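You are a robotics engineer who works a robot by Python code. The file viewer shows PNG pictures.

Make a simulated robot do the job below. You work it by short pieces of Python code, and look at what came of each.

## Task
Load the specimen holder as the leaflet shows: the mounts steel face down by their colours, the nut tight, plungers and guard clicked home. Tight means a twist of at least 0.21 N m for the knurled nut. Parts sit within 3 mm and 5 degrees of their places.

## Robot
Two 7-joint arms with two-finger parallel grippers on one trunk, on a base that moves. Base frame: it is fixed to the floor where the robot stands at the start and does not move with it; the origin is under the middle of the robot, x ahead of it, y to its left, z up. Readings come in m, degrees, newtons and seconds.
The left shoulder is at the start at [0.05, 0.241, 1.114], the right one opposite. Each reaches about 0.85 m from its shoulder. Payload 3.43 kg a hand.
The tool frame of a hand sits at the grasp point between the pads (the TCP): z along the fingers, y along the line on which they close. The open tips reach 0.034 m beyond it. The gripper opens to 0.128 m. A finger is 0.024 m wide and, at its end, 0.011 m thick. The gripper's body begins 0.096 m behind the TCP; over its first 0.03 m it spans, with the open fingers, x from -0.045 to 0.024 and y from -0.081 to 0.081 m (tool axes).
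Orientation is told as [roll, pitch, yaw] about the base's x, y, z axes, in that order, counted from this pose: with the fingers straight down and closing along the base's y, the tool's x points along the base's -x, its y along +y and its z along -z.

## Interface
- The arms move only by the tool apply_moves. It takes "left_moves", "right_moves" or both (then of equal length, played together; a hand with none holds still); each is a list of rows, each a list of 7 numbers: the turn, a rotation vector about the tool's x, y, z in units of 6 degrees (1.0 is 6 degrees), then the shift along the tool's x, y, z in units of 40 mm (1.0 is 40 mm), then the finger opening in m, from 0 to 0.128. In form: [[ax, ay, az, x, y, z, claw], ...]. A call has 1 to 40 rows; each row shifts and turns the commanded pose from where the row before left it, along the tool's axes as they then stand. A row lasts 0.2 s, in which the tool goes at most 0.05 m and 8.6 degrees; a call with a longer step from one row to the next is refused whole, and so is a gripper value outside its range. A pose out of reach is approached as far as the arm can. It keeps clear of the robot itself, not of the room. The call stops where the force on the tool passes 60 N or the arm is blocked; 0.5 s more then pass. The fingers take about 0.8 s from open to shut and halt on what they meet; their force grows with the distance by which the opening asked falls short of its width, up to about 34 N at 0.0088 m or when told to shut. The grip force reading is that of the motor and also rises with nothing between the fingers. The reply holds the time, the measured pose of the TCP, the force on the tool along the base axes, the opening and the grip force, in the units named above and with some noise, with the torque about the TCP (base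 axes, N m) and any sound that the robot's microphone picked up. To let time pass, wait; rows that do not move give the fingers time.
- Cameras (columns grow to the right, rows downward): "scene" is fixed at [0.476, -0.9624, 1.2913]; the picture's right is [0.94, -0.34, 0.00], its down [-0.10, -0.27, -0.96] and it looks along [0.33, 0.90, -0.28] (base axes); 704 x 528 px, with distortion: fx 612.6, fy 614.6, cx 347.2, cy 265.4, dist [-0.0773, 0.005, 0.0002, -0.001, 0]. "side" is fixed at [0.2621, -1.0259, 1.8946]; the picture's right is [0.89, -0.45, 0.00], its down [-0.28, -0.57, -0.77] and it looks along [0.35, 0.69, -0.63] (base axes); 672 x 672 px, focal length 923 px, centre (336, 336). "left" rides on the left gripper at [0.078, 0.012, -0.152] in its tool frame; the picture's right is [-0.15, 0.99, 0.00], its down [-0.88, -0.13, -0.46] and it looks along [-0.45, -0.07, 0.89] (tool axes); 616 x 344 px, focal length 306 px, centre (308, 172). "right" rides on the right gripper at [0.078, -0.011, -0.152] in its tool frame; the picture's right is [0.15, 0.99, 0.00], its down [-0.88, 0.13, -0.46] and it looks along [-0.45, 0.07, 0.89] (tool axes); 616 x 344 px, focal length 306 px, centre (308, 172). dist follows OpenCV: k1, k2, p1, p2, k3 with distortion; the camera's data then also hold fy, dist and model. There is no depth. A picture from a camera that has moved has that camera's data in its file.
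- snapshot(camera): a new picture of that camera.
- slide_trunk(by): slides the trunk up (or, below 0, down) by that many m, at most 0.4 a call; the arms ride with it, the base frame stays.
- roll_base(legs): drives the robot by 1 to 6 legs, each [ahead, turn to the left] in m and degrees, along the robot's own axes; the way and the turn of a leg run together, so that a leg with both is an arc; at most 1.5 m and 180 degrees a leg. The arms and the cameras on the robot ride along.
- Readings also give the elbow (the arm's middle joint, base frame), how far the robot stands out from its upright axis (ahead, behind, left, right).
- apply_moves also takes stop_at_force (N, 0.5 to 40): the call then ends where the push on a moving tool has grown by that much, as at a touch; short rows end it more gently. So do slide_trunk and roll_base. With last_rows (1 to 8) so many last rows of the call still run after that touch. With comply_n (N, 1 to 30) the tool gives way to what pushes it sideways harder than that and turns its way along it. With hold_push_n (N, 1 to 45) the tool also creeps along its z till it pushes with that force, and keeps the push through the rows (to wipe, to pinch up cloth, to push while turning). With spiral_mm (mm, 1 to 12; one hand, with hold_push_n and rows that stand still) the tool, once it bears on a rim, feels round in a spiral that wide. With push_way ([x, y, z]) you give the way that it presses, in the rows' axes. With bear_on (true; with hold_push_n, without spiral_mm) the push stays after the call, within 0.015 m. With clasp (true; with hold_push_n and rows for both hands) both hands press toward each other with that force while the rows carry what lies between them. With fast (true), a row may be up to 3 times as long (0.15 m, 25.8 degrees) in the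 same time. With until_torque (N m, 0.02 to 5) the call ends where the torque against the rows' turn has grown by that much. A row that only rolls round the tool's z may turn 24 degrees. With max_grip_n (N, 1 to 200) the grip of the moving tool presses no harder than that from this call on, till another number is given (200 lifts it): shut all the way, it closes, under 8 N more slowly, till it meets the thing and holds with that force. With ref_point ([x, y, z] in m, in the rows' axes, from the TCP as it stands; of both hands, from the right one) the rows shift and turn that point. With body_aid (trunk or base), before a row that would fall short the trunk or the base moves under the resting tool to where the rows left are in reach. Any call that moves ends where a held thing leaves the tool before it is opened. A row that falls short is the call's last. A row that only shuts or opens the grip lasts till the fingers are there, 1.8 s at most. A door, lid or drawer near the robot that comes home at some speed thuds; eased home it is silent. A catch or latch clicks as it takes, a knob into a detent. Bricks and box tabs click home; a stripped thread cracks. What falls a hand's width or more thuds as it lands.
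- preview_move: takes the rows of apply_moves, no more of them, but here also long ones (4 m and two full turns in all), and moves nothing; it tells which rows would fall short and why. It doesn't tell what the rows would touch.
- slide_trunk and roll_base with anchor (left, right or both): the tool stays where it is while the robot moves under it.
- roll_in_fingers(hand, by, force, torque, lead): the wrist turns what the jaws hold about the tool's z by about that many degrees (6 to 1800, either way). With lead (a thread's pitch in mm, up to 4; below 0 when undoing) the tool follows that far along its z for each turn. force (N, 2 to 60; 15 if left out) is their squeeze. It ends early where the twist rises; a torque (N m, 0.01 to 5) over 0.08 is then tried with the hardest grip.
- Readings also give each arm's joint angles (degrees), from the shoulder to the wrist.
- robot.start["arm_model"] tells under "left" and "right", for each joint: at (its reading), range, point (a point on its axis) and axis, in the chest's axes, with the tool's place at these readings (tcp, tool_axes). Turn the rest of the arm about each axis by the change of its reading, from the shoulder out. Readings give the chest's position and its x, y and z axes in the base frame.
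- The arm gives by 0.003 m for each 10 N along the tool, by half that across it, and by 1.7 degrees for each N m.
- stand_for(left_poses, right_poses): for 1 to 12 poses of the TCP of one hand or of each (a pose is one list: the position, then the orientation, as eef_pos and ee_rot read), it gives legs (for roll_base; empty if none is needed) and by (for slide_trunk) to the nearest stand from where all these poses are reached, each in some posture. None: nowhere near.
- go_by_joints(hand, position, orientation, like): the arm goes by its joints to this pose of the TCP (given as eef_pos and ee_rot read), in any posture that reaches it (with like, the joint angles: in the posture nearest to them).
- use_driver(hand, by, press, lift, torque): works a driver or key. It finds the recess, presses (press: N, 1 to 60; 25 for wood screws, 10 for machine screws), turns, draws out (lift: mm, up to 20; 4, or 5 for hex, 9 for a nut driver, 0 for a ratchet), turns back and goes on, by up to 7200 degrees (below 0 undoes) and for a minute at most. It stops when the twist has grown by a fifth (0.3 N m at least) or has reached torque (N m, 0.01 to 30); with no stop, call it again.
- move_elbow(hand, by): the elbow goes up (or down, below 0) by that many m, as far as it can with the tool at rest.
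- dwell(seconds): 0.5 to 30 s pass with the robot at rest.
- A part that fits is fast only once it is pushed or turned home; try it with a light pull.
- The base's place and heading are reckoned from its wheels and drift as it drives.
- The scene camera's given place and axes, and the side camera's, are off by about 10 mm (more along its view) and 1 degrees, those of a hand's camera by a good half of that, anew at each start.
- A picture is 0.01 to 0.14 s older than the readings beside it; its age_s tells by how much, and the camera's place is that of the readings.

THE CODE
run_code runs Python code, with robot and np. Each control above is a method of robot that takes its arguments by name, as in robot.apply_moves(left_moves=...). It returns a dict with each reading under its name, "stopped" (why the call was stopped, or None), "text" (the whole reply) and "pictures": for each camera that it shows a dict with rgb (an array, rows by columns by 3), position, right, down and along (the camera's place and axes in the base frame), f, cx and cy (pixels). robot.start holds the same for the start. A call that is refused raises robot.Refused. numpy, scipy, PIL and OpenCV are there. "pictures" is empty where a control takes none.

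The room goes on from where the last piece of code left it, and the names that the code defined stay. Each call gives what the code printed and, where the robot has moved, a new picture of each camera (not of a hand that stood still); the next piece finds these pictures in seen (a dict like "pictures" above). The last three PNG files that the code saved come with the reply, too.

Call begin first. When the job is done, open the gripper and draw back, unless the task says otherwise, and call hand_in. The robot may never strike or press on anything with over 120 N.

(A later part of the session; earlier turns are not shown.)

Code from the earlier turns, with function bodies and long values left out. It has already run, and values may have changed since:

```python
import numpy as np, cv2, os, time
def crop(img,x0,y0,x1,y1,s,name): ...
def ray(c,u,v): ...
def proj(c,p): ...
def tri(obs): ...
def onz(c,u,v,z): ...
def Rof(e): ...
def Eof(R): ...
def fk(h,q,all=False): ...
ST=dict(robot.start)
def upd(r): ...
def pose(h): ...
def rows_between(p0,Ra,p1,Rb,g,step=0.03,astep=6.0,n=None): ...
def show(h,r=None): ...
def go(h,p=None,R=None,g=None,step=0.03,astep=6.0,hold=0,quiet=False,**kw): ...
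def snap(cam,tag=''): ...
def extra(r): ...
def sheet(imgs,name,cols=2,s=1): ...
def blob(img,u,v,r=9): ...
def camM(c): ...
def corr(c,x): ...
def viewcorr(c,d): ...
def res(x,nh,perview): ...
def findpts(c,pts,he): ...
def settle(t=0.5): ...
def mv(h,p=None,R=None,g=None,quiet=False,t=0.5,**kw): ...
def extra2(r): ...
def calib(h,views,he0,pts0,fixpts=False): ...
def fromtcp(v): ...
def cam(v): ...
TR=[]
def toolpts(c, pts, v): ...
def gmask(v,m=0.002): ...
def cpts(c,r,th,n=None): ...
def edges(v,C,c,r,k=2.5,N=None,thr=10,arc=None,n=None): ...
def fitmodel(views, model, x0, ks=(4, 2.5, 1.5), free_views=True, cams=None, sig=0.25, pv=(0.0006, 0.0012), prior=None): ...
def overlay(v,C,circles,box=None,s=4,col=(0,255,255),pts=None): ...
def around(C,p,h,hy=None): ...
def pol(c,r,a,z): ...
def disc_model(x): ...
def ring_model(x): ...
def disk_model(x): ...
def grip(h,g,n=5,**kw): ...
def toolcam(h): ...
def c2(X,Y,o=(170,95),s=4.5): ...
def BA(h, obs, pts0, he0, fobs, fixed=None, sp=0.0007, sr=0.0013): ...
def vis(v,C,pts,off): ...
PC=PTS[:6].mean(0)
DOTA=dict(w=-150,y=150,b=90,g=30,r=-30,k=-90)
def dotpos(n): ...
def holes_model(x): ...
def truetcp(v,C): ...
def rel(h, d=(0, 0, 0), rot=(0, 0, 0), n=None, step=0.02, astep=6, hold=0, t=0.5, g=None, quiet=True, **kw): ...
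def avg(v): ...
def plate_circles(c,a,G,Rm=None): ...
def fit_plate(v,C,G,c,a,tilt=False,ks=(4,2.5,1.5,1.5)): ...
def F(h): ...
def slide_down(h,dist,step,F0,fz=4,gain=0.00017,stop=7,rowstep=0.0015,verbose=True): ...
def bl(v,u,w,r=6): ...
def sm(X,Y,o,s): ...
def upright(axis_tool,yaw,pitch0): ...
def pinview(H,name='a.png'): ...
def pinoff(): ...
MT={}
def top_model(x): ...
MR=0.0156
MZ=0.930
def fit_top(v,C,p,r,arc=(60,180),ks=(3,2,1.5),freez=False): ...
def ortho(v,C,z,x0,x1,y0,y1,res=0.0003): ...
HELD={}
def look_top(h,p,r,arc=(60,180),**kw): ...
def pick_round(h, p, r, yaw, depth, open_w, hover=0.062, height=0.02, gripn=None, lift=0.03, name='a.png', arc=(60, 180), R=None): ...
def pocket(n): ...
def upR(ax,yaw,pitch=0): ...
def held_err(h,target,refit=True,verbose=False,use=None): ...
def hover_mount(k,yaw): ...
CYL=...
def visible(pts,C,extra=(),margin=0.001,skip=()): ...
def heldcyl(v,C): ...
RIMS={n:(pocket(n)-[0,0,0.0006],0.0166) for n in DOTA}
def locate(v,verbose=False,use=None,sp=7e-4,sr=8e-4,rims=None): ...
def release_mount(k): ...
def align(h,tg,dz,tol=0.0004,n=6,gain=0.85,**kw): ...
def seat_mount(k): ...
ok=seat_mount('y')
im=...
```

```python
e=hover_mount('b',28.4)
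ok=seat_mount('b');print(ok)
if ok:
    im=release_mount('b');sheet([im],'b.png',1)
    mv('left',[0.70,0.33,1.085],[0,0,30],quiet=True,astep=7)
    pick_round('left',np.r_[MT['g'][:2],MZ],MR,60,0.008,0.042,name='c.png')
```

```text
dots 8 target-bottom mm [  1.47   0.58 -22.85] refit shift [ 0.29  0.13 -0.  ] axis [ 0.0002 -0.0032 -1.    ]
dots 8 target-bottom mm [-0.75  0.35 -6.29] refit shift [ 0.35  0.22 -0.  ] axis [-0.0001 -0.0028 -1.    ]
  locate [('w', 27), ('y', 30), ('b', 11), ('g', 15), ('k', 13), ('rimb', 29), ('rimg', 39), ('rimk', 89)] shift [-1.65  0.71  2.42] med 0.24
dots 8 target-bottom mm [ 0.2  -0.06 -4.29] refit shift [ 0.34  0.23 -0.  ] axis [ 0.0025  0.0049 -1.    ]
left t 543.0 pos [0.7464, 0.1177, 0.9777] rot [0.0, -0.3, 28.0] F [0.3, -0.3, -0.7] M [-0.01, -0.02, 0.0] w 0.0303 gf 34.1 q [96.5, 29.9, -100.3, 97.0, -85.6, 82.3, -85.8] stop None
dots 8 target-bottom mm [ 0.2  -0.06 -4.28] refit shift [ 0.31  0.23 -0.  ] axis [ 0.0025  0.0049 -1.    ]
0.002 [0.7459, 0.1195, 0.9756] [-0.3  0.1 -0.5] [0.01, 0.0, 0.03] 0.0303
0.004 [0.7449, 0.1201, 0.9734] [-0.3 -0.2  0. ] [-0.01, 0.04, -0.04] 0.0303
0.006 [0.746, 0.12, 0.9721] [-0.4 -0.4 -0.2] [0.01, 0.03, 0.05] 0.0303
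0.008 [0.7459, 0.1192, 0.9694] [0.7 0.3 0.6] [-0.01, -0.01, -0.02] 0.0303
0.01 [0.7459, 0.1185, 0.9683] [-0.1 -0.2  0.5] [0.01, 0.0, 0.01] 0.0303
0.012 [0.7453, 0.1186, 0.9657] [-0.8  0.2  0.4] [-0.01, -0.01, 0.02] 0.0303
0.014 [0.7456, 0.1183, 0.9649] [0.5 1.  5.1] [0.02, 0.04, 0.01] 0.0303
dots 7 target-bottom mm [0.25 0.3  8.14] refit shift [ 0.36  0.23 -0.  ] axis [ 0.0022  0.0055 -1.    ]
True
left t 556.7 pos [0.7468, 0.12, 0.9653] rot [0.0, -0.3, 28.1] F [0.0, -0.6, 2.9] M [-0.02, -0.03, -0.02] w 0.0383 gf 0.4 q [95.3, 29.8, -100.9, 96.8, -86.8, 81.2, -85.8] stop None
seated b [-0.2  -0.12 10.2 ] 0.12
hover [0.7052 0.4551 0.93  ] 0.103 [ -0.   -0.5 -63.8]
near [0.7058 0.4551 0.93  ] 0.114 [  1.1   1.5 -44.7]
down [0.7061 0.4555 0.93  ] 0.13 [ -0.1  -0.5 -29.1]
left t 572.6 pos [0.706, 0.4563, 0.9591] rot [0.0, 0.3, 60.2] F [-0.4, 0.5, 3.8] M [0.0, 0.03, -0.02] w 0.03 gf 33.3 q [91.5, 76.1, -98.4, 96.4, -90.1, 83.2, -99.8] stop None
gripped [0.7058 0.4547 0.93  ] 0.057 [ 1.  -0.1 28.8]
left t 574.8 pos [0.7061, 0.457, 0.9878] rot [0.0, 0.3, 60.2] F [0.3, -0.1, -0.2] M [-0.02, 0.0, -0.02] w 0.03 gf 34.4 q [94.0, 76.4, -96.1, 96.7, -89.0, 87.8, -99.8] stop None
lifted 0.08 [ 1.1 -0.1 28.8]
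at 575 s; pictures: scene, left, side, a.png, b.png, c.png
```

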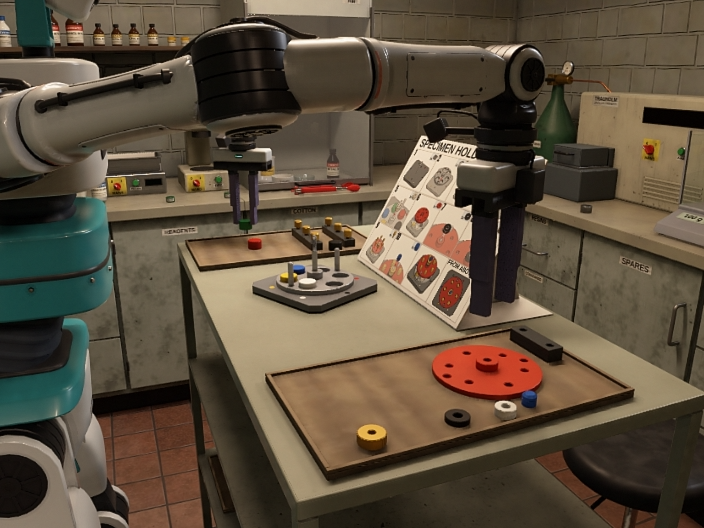

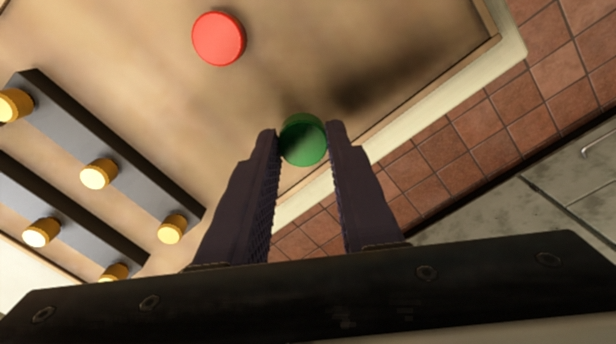

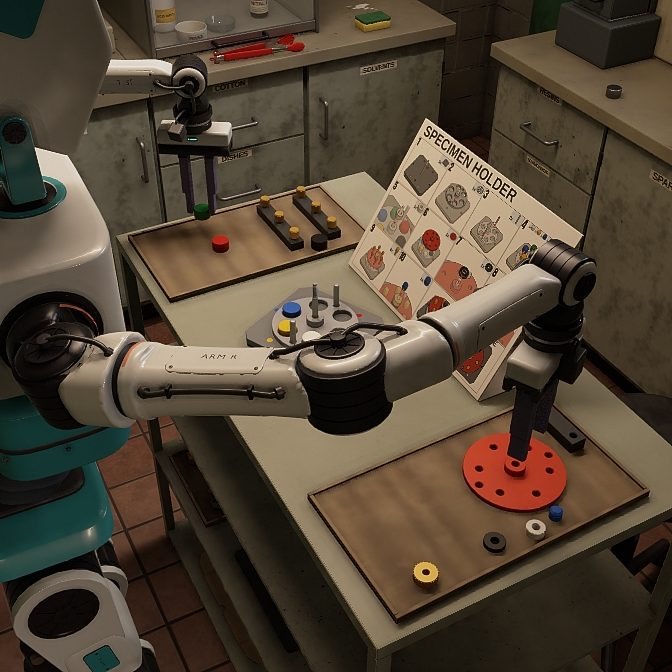

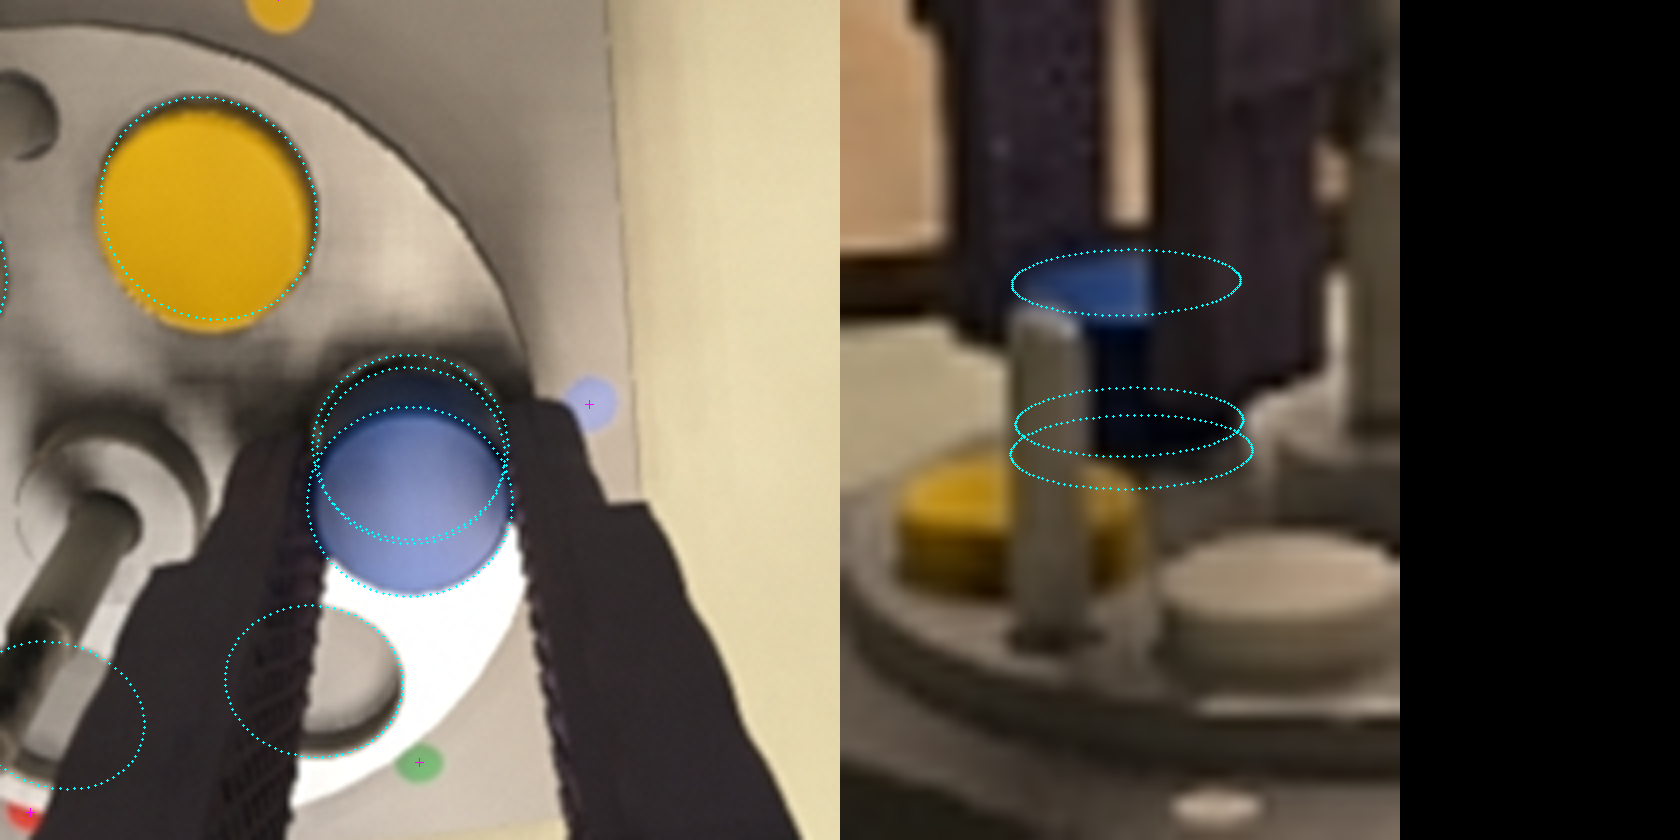

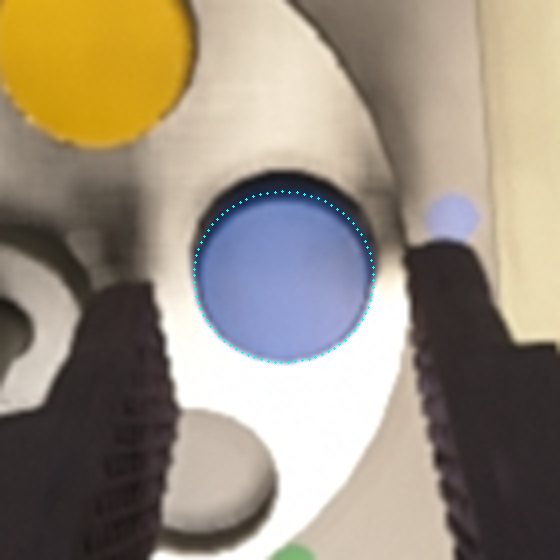

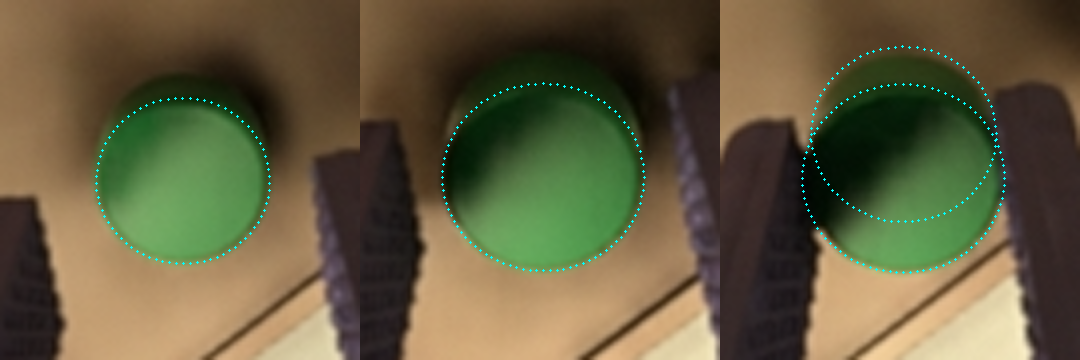

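```python
mv('left',[0.72,0.30,1.085],[0,0,20],quiet=True)
e=hover_mount('g',-31.6)
ok=seat_mount('g');print(ok)
if ok:
    im=release_mount('g');sheet([im],'b.png',1)
    mv('left',[0.72,0.30,1.085],[0,0,30],quiet=True,astep=7)
    pick_round('left',np.r_[MT['r'][:2],MZ],MR,60,0.0085,0.042,name='c.png')
```

```text
dots 7 target-bottom mm [  0.97  -3.04 -21.31] refit shift [ 0.29 -0.37  0.  ] axis [-0.007   0.0012 -1.    ]
dots 7 target-bottom mm [ 0.62 -0.29 -9.68] refit shift [ 0.08 -0.51  0.  ] axis [ 0.0019 -0.0013 -1.    ]
  locate [('w', 13), ('y', 27), ('b', 30), ('g', 11), ('r', 10), ('rimg', 35), ('rimr', 35)] shift [-0.26 -0.17  3.02] med 0.22
dots 7 target-bottom mm [-0.39  0.03 -4.35] refit shift [-0.08 -0.8   0.  ] axis [ 0.0019 -0.0022 -1.    ]
left t 585.7 pos [0.7957, 0.1174, 0.9794] rot [-0.1, 0.2, -31.6] F [0.5, 0.1, -0.6] M [-0.01, 0.02, -0.03] w 0.03 gf 33.7 q [89.9, 24.8, -91.5, 82.2, -89.8, 88.5, -154.3] stop None
dots 7 target-bottom mm [-0.39  0.03 -4.34] refit shift [-0.11 -0.85  0.  ] axis [ 0.0019 -0.0022 -1.    ]
0.002 [0.7967, 0.1163, 0.9787] [0.  0.6 1. ] [0.03, -0.01, 0.01] 0.03
0.004 [0.796, 0.1158, 0.9777] [-0.7  0.6  0.8] [-0.02, 0.02, 0.02] 0.03
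0.006 [0.795, 0.1162, 0.9752] [-1.4  2.5  2.8] [0.05, 0.03, -0.02] 0.03
0.008 [0.7956, 0.1149, 0.9718] [-1.6  2.   0.3] [0.02, 0.06, -0.01] 0.03
0.01 [0.7956, 0.1151, 0.9703] [-0.3 -0.6 -0.4] [0.02, 0.06, -0.02] 0.03
0.012 [0.7961, 0.1166, 0.9685] [-1.   0.1 -0.1] [0.0, -0.01, -0.02] 0.03
0.014 [0.7944, 0.1159, 0.9669] [-0.8 -2.5  3.3] [-0.03, 0.01, -0.01] 0.03
0.016 [0.7943, 0.1158, 0.9668] [-0.4 -0.6  8. ] [0.01, 0.02, 0.0] 0.03
dots 6 target-bottom mm [ 0.02 -0.35  9.06] refit shift [ 0.23 -0.02  0.  ] axis [ 0.0036 -0.001  -1.    ]
True
left t 601.9 pos [0.7974, 0.1156, 0.9678] rot [-0.1, 0.2, -31.5] F [1.2, 0.0, 0.1] M [0.0, -0.03, 0.03] w 0.0383 gf 0.1 q [88.6, 24.7, -92.1, 81.9, -90.7, 87.3, -154.4] stop None
seated g [ 0.    0.38 10.2 ] 0.178
hover [0.7128 0.3765 0.93  ] 0.106 [  1.7   1.1 -62. ]
near [0.7116 0.3772 0.93  ] 0.099 [ -1.    0.  -44.3]
down [0.7119 0.3767 0.93  ] 0.133 [ -0.9   0.2 -26.6]
left t 617.3 pos [0.7125, 0.3767, 0.957] rot [0.0, -0.2, 59.9] F [0.2, 0.1, 0.2] M [-0.01, 0.02, -0.04] w 0.0305 gf 34.1 q [87.1, 69.3, -93.3, 103.7, -92.6, 84.5, -85.7] stop None
gripped [0.7128 0.3762 0.93  ] 0.099 [ 0.3 -0.2 26.6]
left t 619.3 pos [0.7125, 0.3753, 0.9872] rot [0.1, -0.2, 59.9] F [0.7, 0.6, -0.4] M [-0.04, -0.03, 0.0] w 0.0305 gf 34.2 q [89.8, 69.6, -91.1, 104.1, -90.6, 88.8, -85.8] stop None
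lifted 0.06 [ 0.4 -0.2 26.6]
at 619 s; pictures: scene, left, side, a.png, b.png, c.png
```

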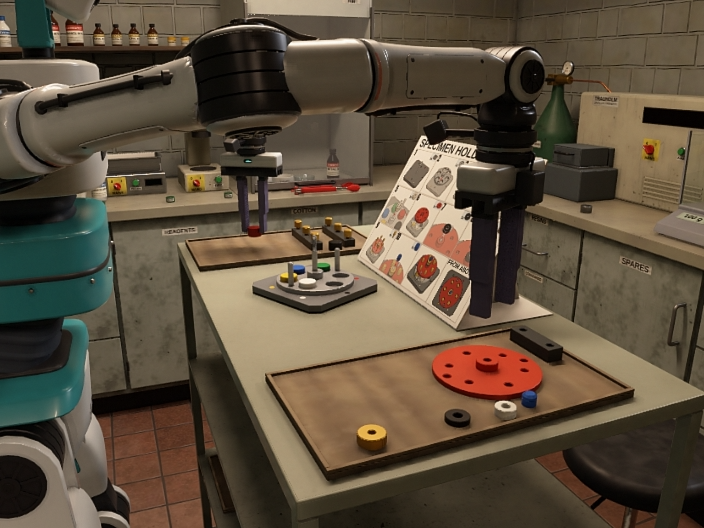

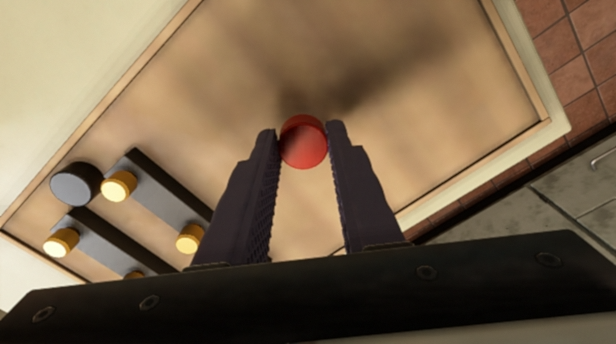

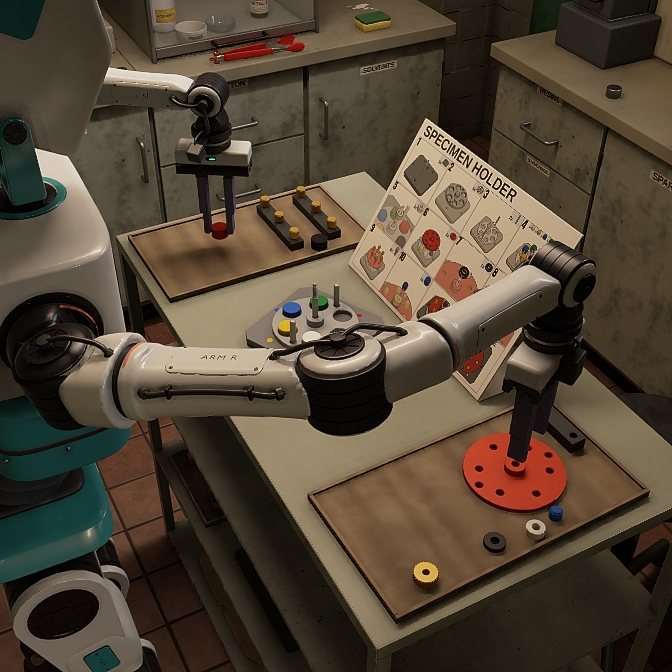

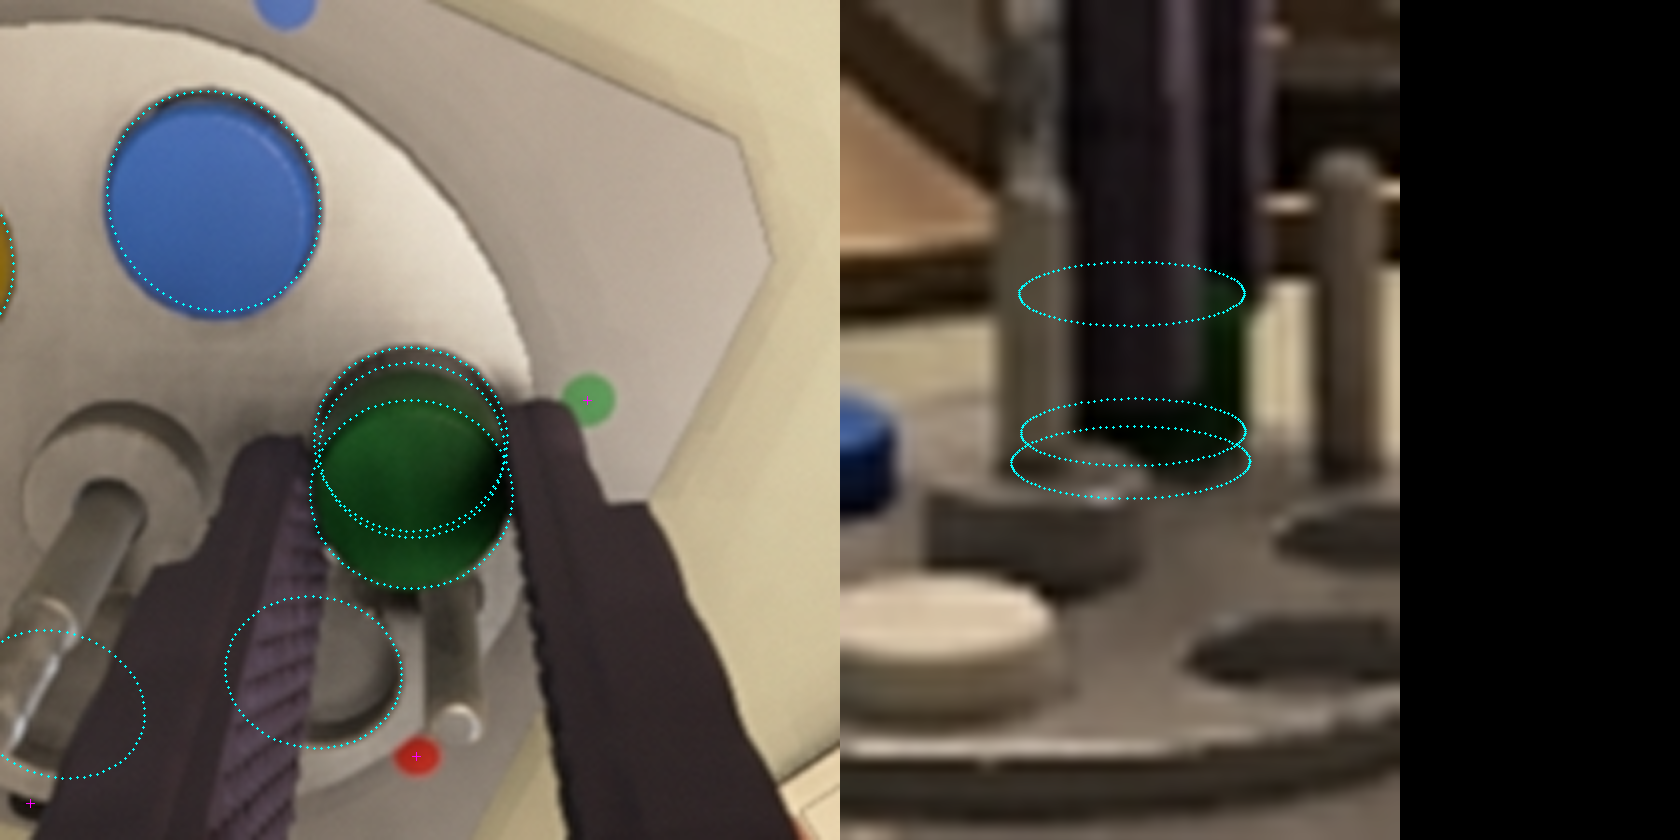

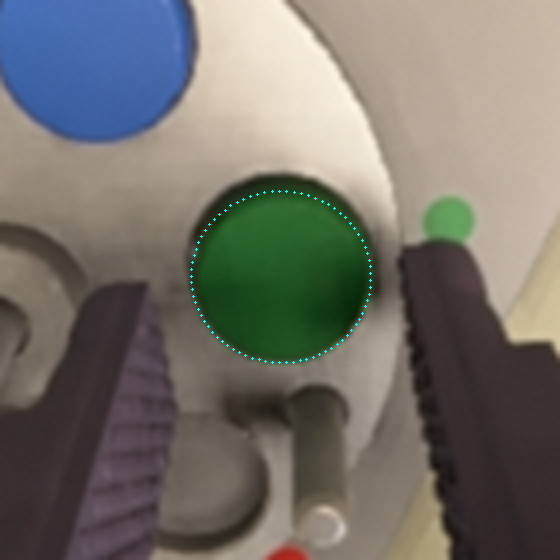

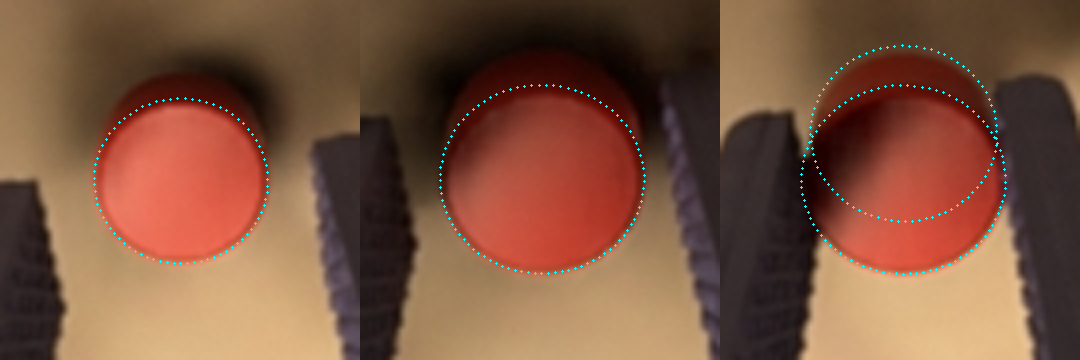

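```python
e=hover_mount('r',88.4)
ok=seat_mount('r');print(ok)
if ok:
    im=release_mount('r');sheet([im],'b.png',1)
    mv('left',[0.82,0.30,1.085],[0,0,30],quiet=True,astep=7)
    mv('left',[0.8828,0.3047,1.03],[0,0,5],quiet=True)
    pick_round('left',np.r_[MT['k'][:2],MZ],MR,5,0.0085,0.041,name='c.png',hover=0.068,lift=0.06)
```

```text
dots 8 target-bottom mm [ -0.82   0.85 -21.52] refit shift [ 0.02  0.01 -0.  ] axis [ 0.0014  0.002  -1.    ]
dots 7 target-bottom mm [ 0.78 -0.2  -8.61] refit shift [ 0.13  0.13 -0.  ] axis [ 0.001   0.0016 -1.    ]
  locate [('y', 16), ('b', 11), ('g', 15), ('k', 30), ('rimr', 32), ('rimk', 65)] shift [-0.31  0.2   2.27] med 0.31
dots 6 target-bottom mm [ 0.09 -0.03 -4.41] refit shift [ 0.08  0.14 -0.  ] axis [ 0.0022  0.0012 -1.    ]
left t 629.8 pos [0.8171, 0.0732, 0.9784] rot [-0.1, -0.3, 88.5] F [-1.0, -0.1, 0.2] M [0.0, 0.04, 0.04] w 0.0305 gf 33.7 q [91.4, 15.5, -94.8, 71.5, -87.5, 86.4, -35.8] stop None
dots 6 target-bottom mm [ 0.12 -0.05 -4.34] refit shift [ 0.09  0.15 -0.  ] axis [ 0.0022  0.0012 -1.    ]
0.002 [0.8175, 0.0731, 0.9747] [-0.4 -0.9  0.4] [0.0, -0.02, 0.03] 0.0305
0.004 [0.8178, 0.0746, 0.9735] [-0.6 -0.7 -0.1] [-0.03, 0.0, -0.02] 0.0305
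0.006 [0.818, 0.0728, 0.9719] [ 1.5 -1.  -0.1] [-0.03, -0.02, -0.02] 0.0305
0.008 [0.818, 0.0729, 0.969] [ 0.9 -2.   0.3] [-0.13, -0.02, -0.01] 0.0305
0.01 [0.8184, 0.0735, 0.967] [ 2.1 -2.9 -0.6] [-0.13, -0.05, -0.02] 0.0305
0.012 [0.8181, 0.0735, 0.9643] [-0.2 -0.1  1.9] [-0.05, -0.01, 0.02] 0.0305
0.014 [0.818, 0.0735, 0.9643] [-0.5  0.4  5.2] [-0.06, -0.04, -0.01] 0.0305
dots 6 target-bottom mm [-0.14  1.14  8.72] refit shift [-0.11  0.12  0.  ] axis [-0.0024  0.0014 -1.    ]
True
left t 644.0 pos [0.8181, 0.0735, 0.9645] rot [0.2, -0.4, 88.6] F [-0.2, -0.2, 0.5] M [-0.02, 0.0, 0.03] w 0.0385 gf 0.1 q [90.2, 14.9, -95.3, 70.6, -88.1, 85.5, -36.2] stop None
seated r [-0.05 -0.49 10.2 ] 0.093
hover [0.8828 0.3037 0.93  ] 0.096 [ -0.3  -0.4 -65.5]
near [0.8841 0.3025 0.93  ] 0.099 [  0.6  -0.2 -45.9]
down [0.8834 0.3029 0.93  ] 0.098 [ -0.4  -1.  -27.9]
left t 660.8 pos [0.8832, 0.3041, 0.958] rot [0.2, 0.2, 5.0] F [-0.7, 0.7, 0.1] M [0.0, -0.03, 0.02] w 0.0301 gf 33.9 q [86.6, 32.8, -89.9, 54.8, -91.4, 87.1, -153.2] stop None
gripped [0.8833 0.3039 0.93  ] 0.178 [ 0.4 -0.1 28. ]
left t 663.9 pos [0.8833, 0.304, 1.0177] rot [0.2, 0.2, 5.0] F [-1.9, 0.1, -0.1] M [0.04, 0.01, 0.05] w 0.0301 gf 33.8 q [92.2, 32.8, -88.6, 54.9, -90.1, 93.4, -153.2] stop None
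lifted 0.12 [ 0.5  0.1 28. ]
at 664 s; pictures: scene, left, side, a.png, b.png, c.png
```

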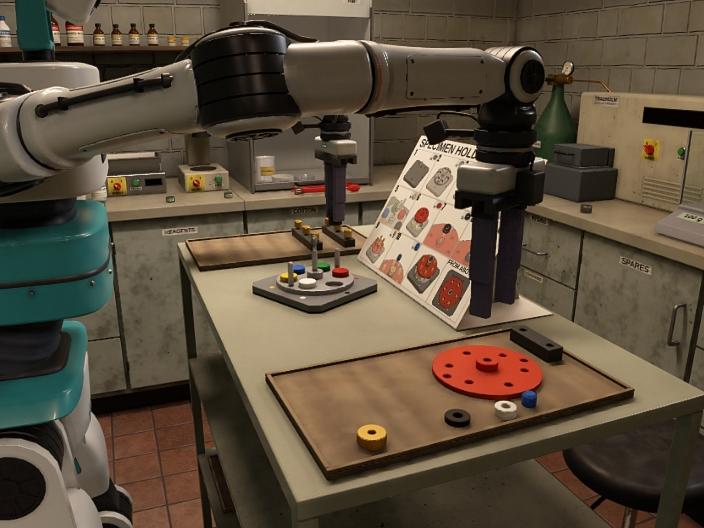

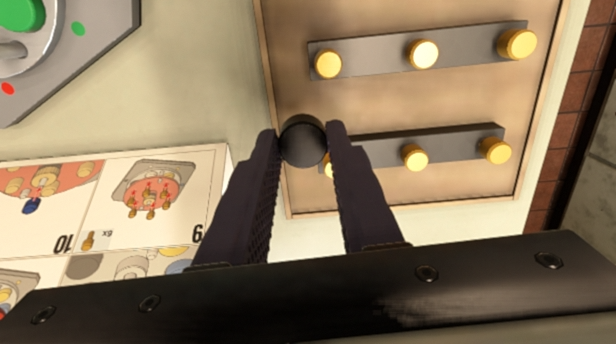

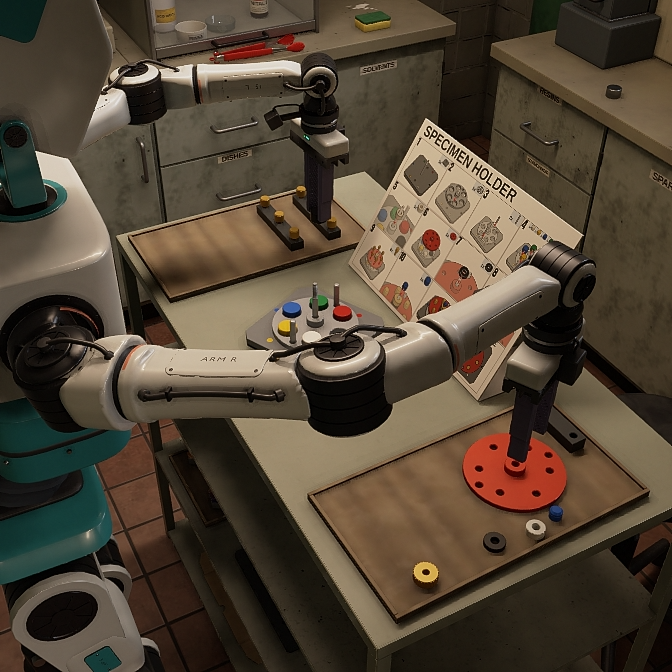

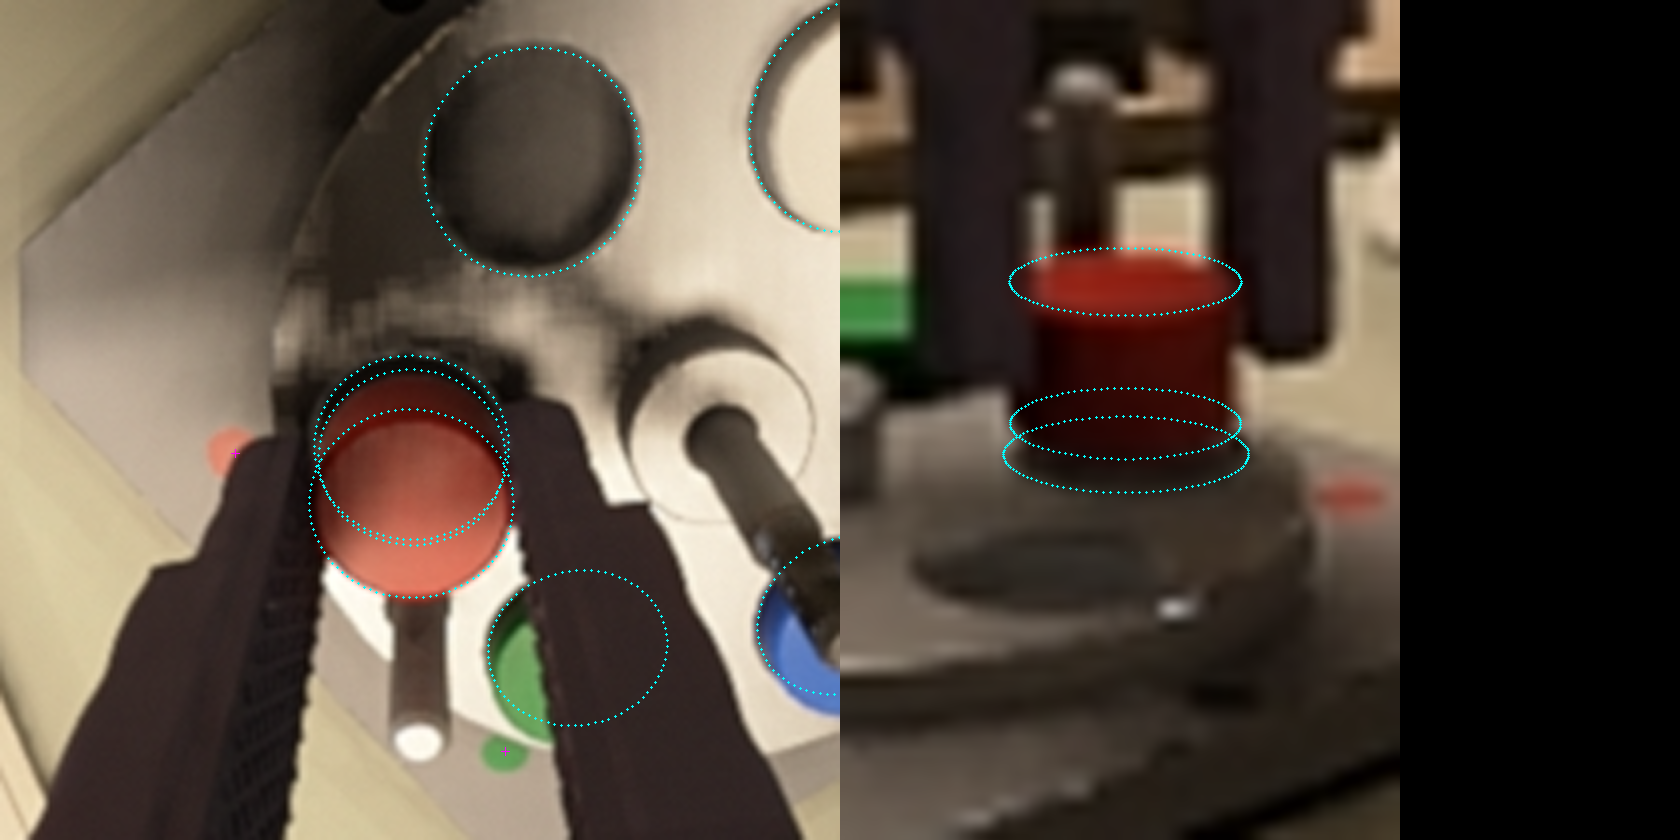

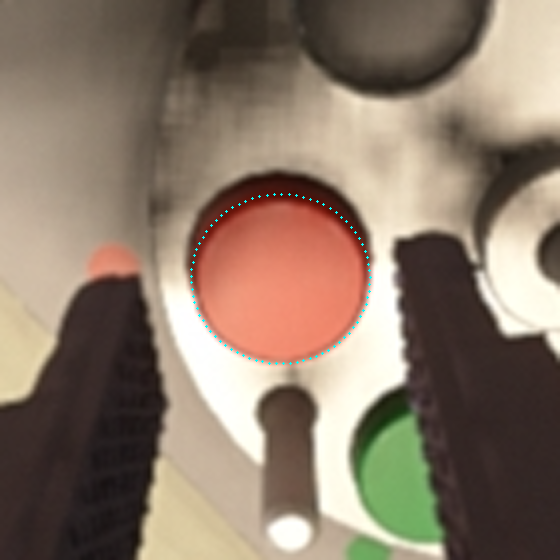

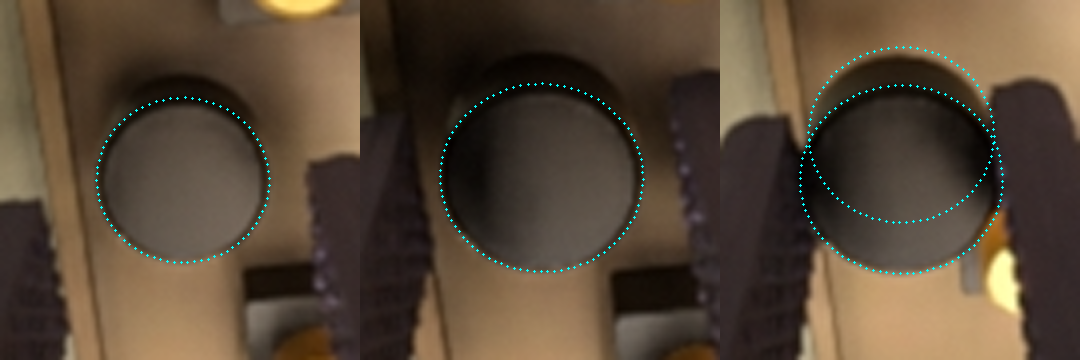

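```python
mv('left',[0.82,0.28,1.09],[0,0,20],quiet=True)
e=hover_mount('k',28.4)
ok=seat_mount('k');print(ok)
if ok:
    im=release_mount('k')
    mv('left',[0.68,0.38,1.10],[0,0,30],quiet=True,astep=7)
    mv('right',[0.76,-0.15,1.09],[0,0,-40],quiet=True)
    AV=[]
    mv('right',[0.72,0.06,1.075],[0,-10,-10],g=0.10,quiet=True);AV.append(snap('right'))
    mv('right',[0.76,0.075,1.075],[0,0,-62],quiet=True);AV.append(snap('right'))
    mv('right',[0.78,0.08,1.075],[0,0,-150],quiet=True);AV.append(snap('right'))
    AC=[locate(w,verbose=True)[0] for w in AV]
    tops={}
    for k in DOTA:
        x,_,info=fitmodel(AV,lambda x:[(x[:3],MR,(60,180))],pocket(k)+[0,0,0.01],ks=(2.5,1.5),free_views=False,cams=AC);tops[k]=x;print(k,np.round((x-pocket(k))*1000,2),info['med'])
    sheet([overlay(w,C,[(x,MR,None) for x in tops.values()],around(C,PC+[0,0,0.02],105,90),3) for w,C in zip(AV,AC)],'b.png',2)
```

```text
dots 7 target-bottom mm [  3.4   -0.03 -20.92] refit shift [ 0.22 -0.17 -0.  ] axis [-0.0035  0.0028 -1.    ]
dots 6 target-bottom mm [-0.98  0.51 -7.3 ] refit shift [ 0.19 -0.24 -0.  ] axis [ 0.0038  0.0027 -1.    ]
  locate [('w', 30), ('b', 15), ('g', 11), ('r', 15), ('rimk', 31)] shift [-1.09  0.25  2.3 ] med 0.16
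dots 5 target-bottom mm [ 0.14 -0.47 -3.77] refit shift [ 0.23 -0.24 -0.  ] axis [ 0.0038  0.0025 -1.    ]
left t 673.5 pos [0.7931, 0.0312, 0.979] rot [0.2, -0.1, 28.5] F [0.1, 0.5, 0.4] M [0.01, 0.01, -0.01] w 0.0301 gf 33.7 q [90.1, 11.3, -92.5, 73.8, -89.2, 87.8, -89.4] stop None
dots 5 target-bottom mm [ 0.13 -0.46 -3.78] refit shift [ 0.22 -0.24 -0.  ] axis [ 0.0038  0.0025 -1.    ]
dots 5 target-bottom mm [ 0.02  0.87 -3.81] refit shift [ 0.18 -0.2  -0.  ] axis [ 0.0038  0.0026 -1.    ]
dots 5 target-bottom mm [-0.98 -0.05 -2.29] refit shift [ 0.23 -0.23 -0.  ] axis [ 0.0039  0.0023 -1.    ]
dots 5 target-bottom mm [ 0.13  0.16 -3.57] refit shift [ 0.2  -0.23 -0.  ] axis [ 0.0043  0.0024 -1.    ]
0.002 [0.7924, 0.0304, 0.9773] [ 0.6 -0.7  0.1] [0.02, -0.02, 0.03] 0.0301
0.004 [0.7919, 0.031, 0.9763] [-0.8  0.1 -0.3] [-0.04, 0.0, 0.01] 0.0301
0.006 [0.7932, 0.0296, 0.9749] [ 0.5 -0.5 -0.1] [-0.03, 0.02, 0.02] 0.0301
0.008 [0.7922, 0.0303, 0.9711] [ 0.5 -0.6 -0.5] [-0.04, -0.02, 0.01] 0.0301
0.01 [0.793, 0.0309, 0.969] [-2.8 -1.9  1.1] [-0.03, 0.04, 0.01] 0.0301
0.012 [0.7922, 0.0305, 0.9663] [1.  0.1 1.6] [-0.06, -0.05, -0.02] 0.0301
0.014 [0.792, 0.0306, 0.9662] [1.4 0.3 6.2] [0.05, -0.03, 0.01] 0.0301
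dots 5 target-bottom mm [1.11 0.29 8.5 ] refit shift [ 0.3 -0.1  0. ] axis [ 0.0022 -0.0024 -1.    ]
True
left t 693.4 pos [0.7921, 0.0306, 0.9663] rot [0.3, 0.5, 28.6] F [-0.7, 0.2, -0.4] M [-0.01, 0.01, 0.0] w 0.0383 gf 0.0 q [88.9, 11.1, -93.0, 73.4, -89.8, 86.8, -89.3] stop None
seated k [-0.75 -0.13 10.2 ] 0.098
  locate [('w', 20), ('y', 21), ('b', 19), ('r', 7), ('k', 12)] shift [-0.42  1.07  0.76] med 0.13
  locate [('w', 16), ('y', 20), ('b', 20), ('g', 19), ('r', 13), ('k', 11)] shift [-0.33  0.64  0.14] med 0.15
  locate [('w', 11), ('y', 12), ('b', 18), ('g', 20), ('r', 20), ('k', 17)] shift [ 1.28 -0.3   0.11] med 0.17
w [-0.11  0.34  8.97] 0.123
y [0.47 0.38 8.97] 0.315
b [ 0.37 -0.01  9.41] 0.212
g [ 0.63 -0.4   9.46] 0.192
r [-0.15 -0.16  9.39] 0.182
k [-0.07 -0.05  8.95] 0.13
at 713 s; pictures: scene, right, left, side, a.png, b.png
```

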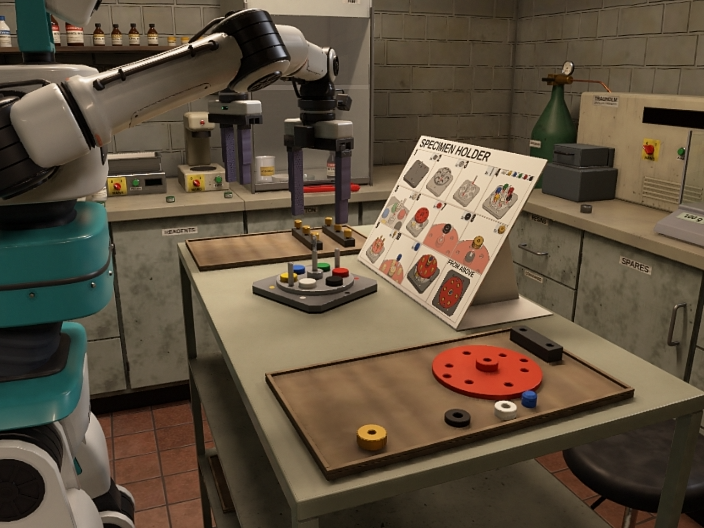

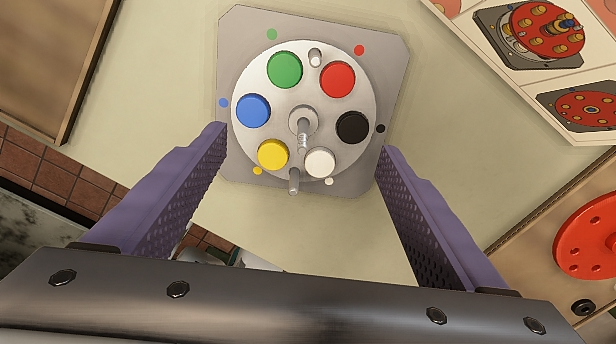

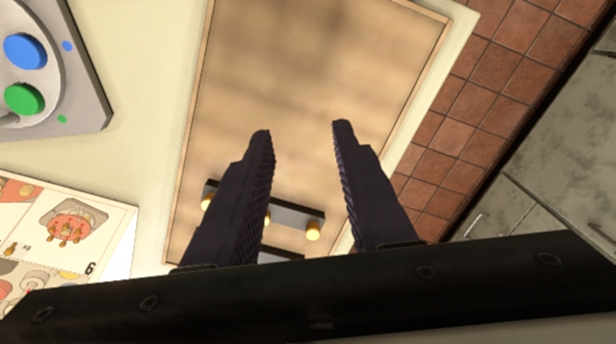

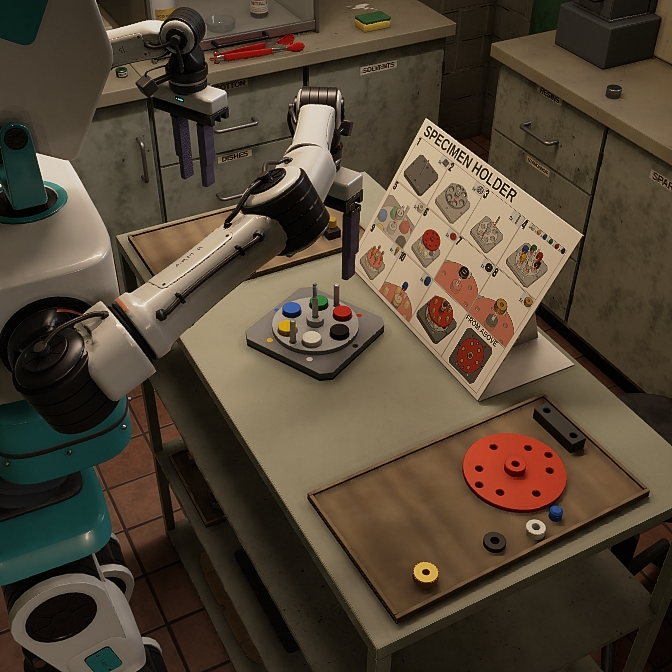

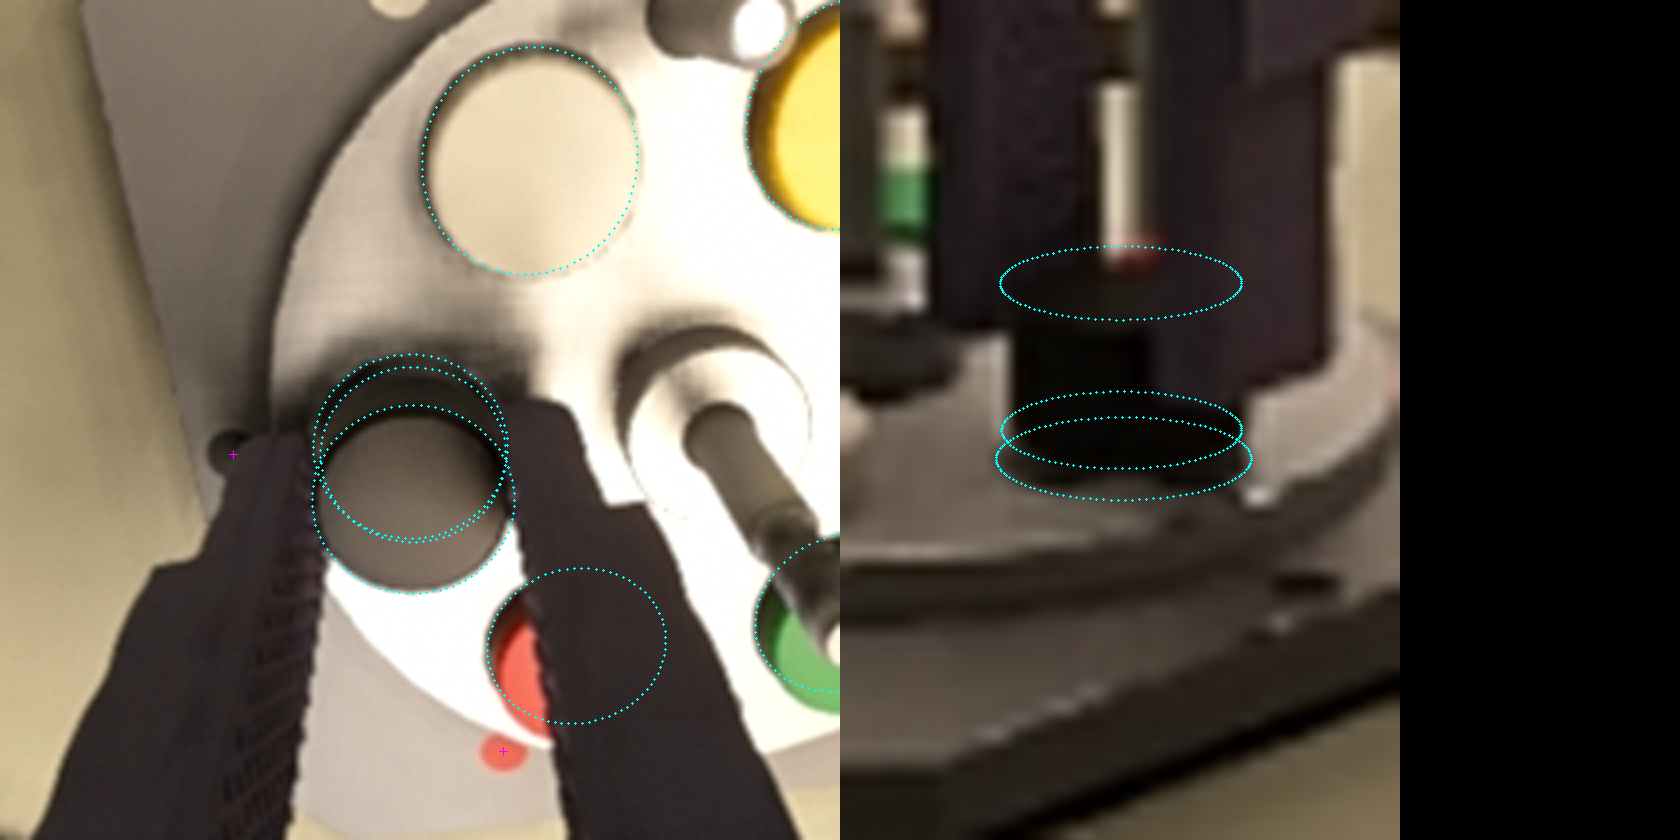

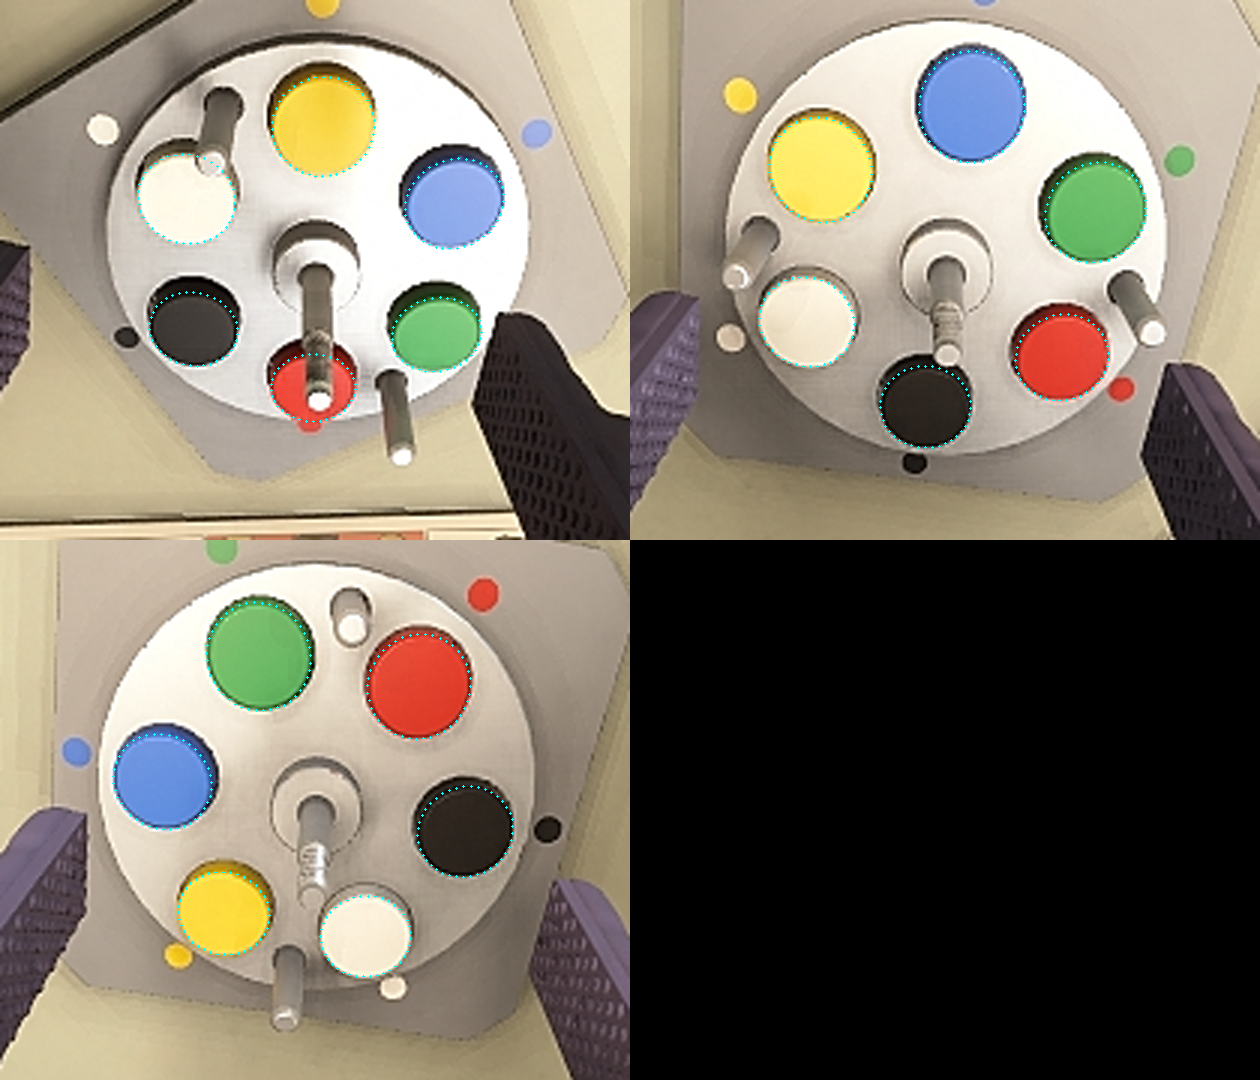

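```python
mv('right',[0.78,-0.15,1.09],[0,0,-110],g=0.034,quiet=True)
mv('right',[0.85,-0.42,1.02],[0,0,-90],quiet=True)
grip('right',0.12)
v=snap('right');RV=v
Tq=[cam(w) for w in TR]
sheet([ortho(w,C,0.918,0.65,0.93,-0.49,-0.37,0.0003) for w,C in((v,cam(v)),(TR[4],Tq[4]),(TR[6],Tq[6]))],'a.png',3)
```

```text
right t 720.9 pos [0.8502, -0.4201, 1.0178] rot [-0.1, -0.1, -89.8] F [-0.6, -0.8, -0.7] M [0.0, 0.0, -0.02] w 0.1201 gf 0.1 q [103.2, 47.2, -109.8, 58.9, -77.2, 86.1, -80.2] stop None
at 721 s; pictures: scene, right, side, a.png
```

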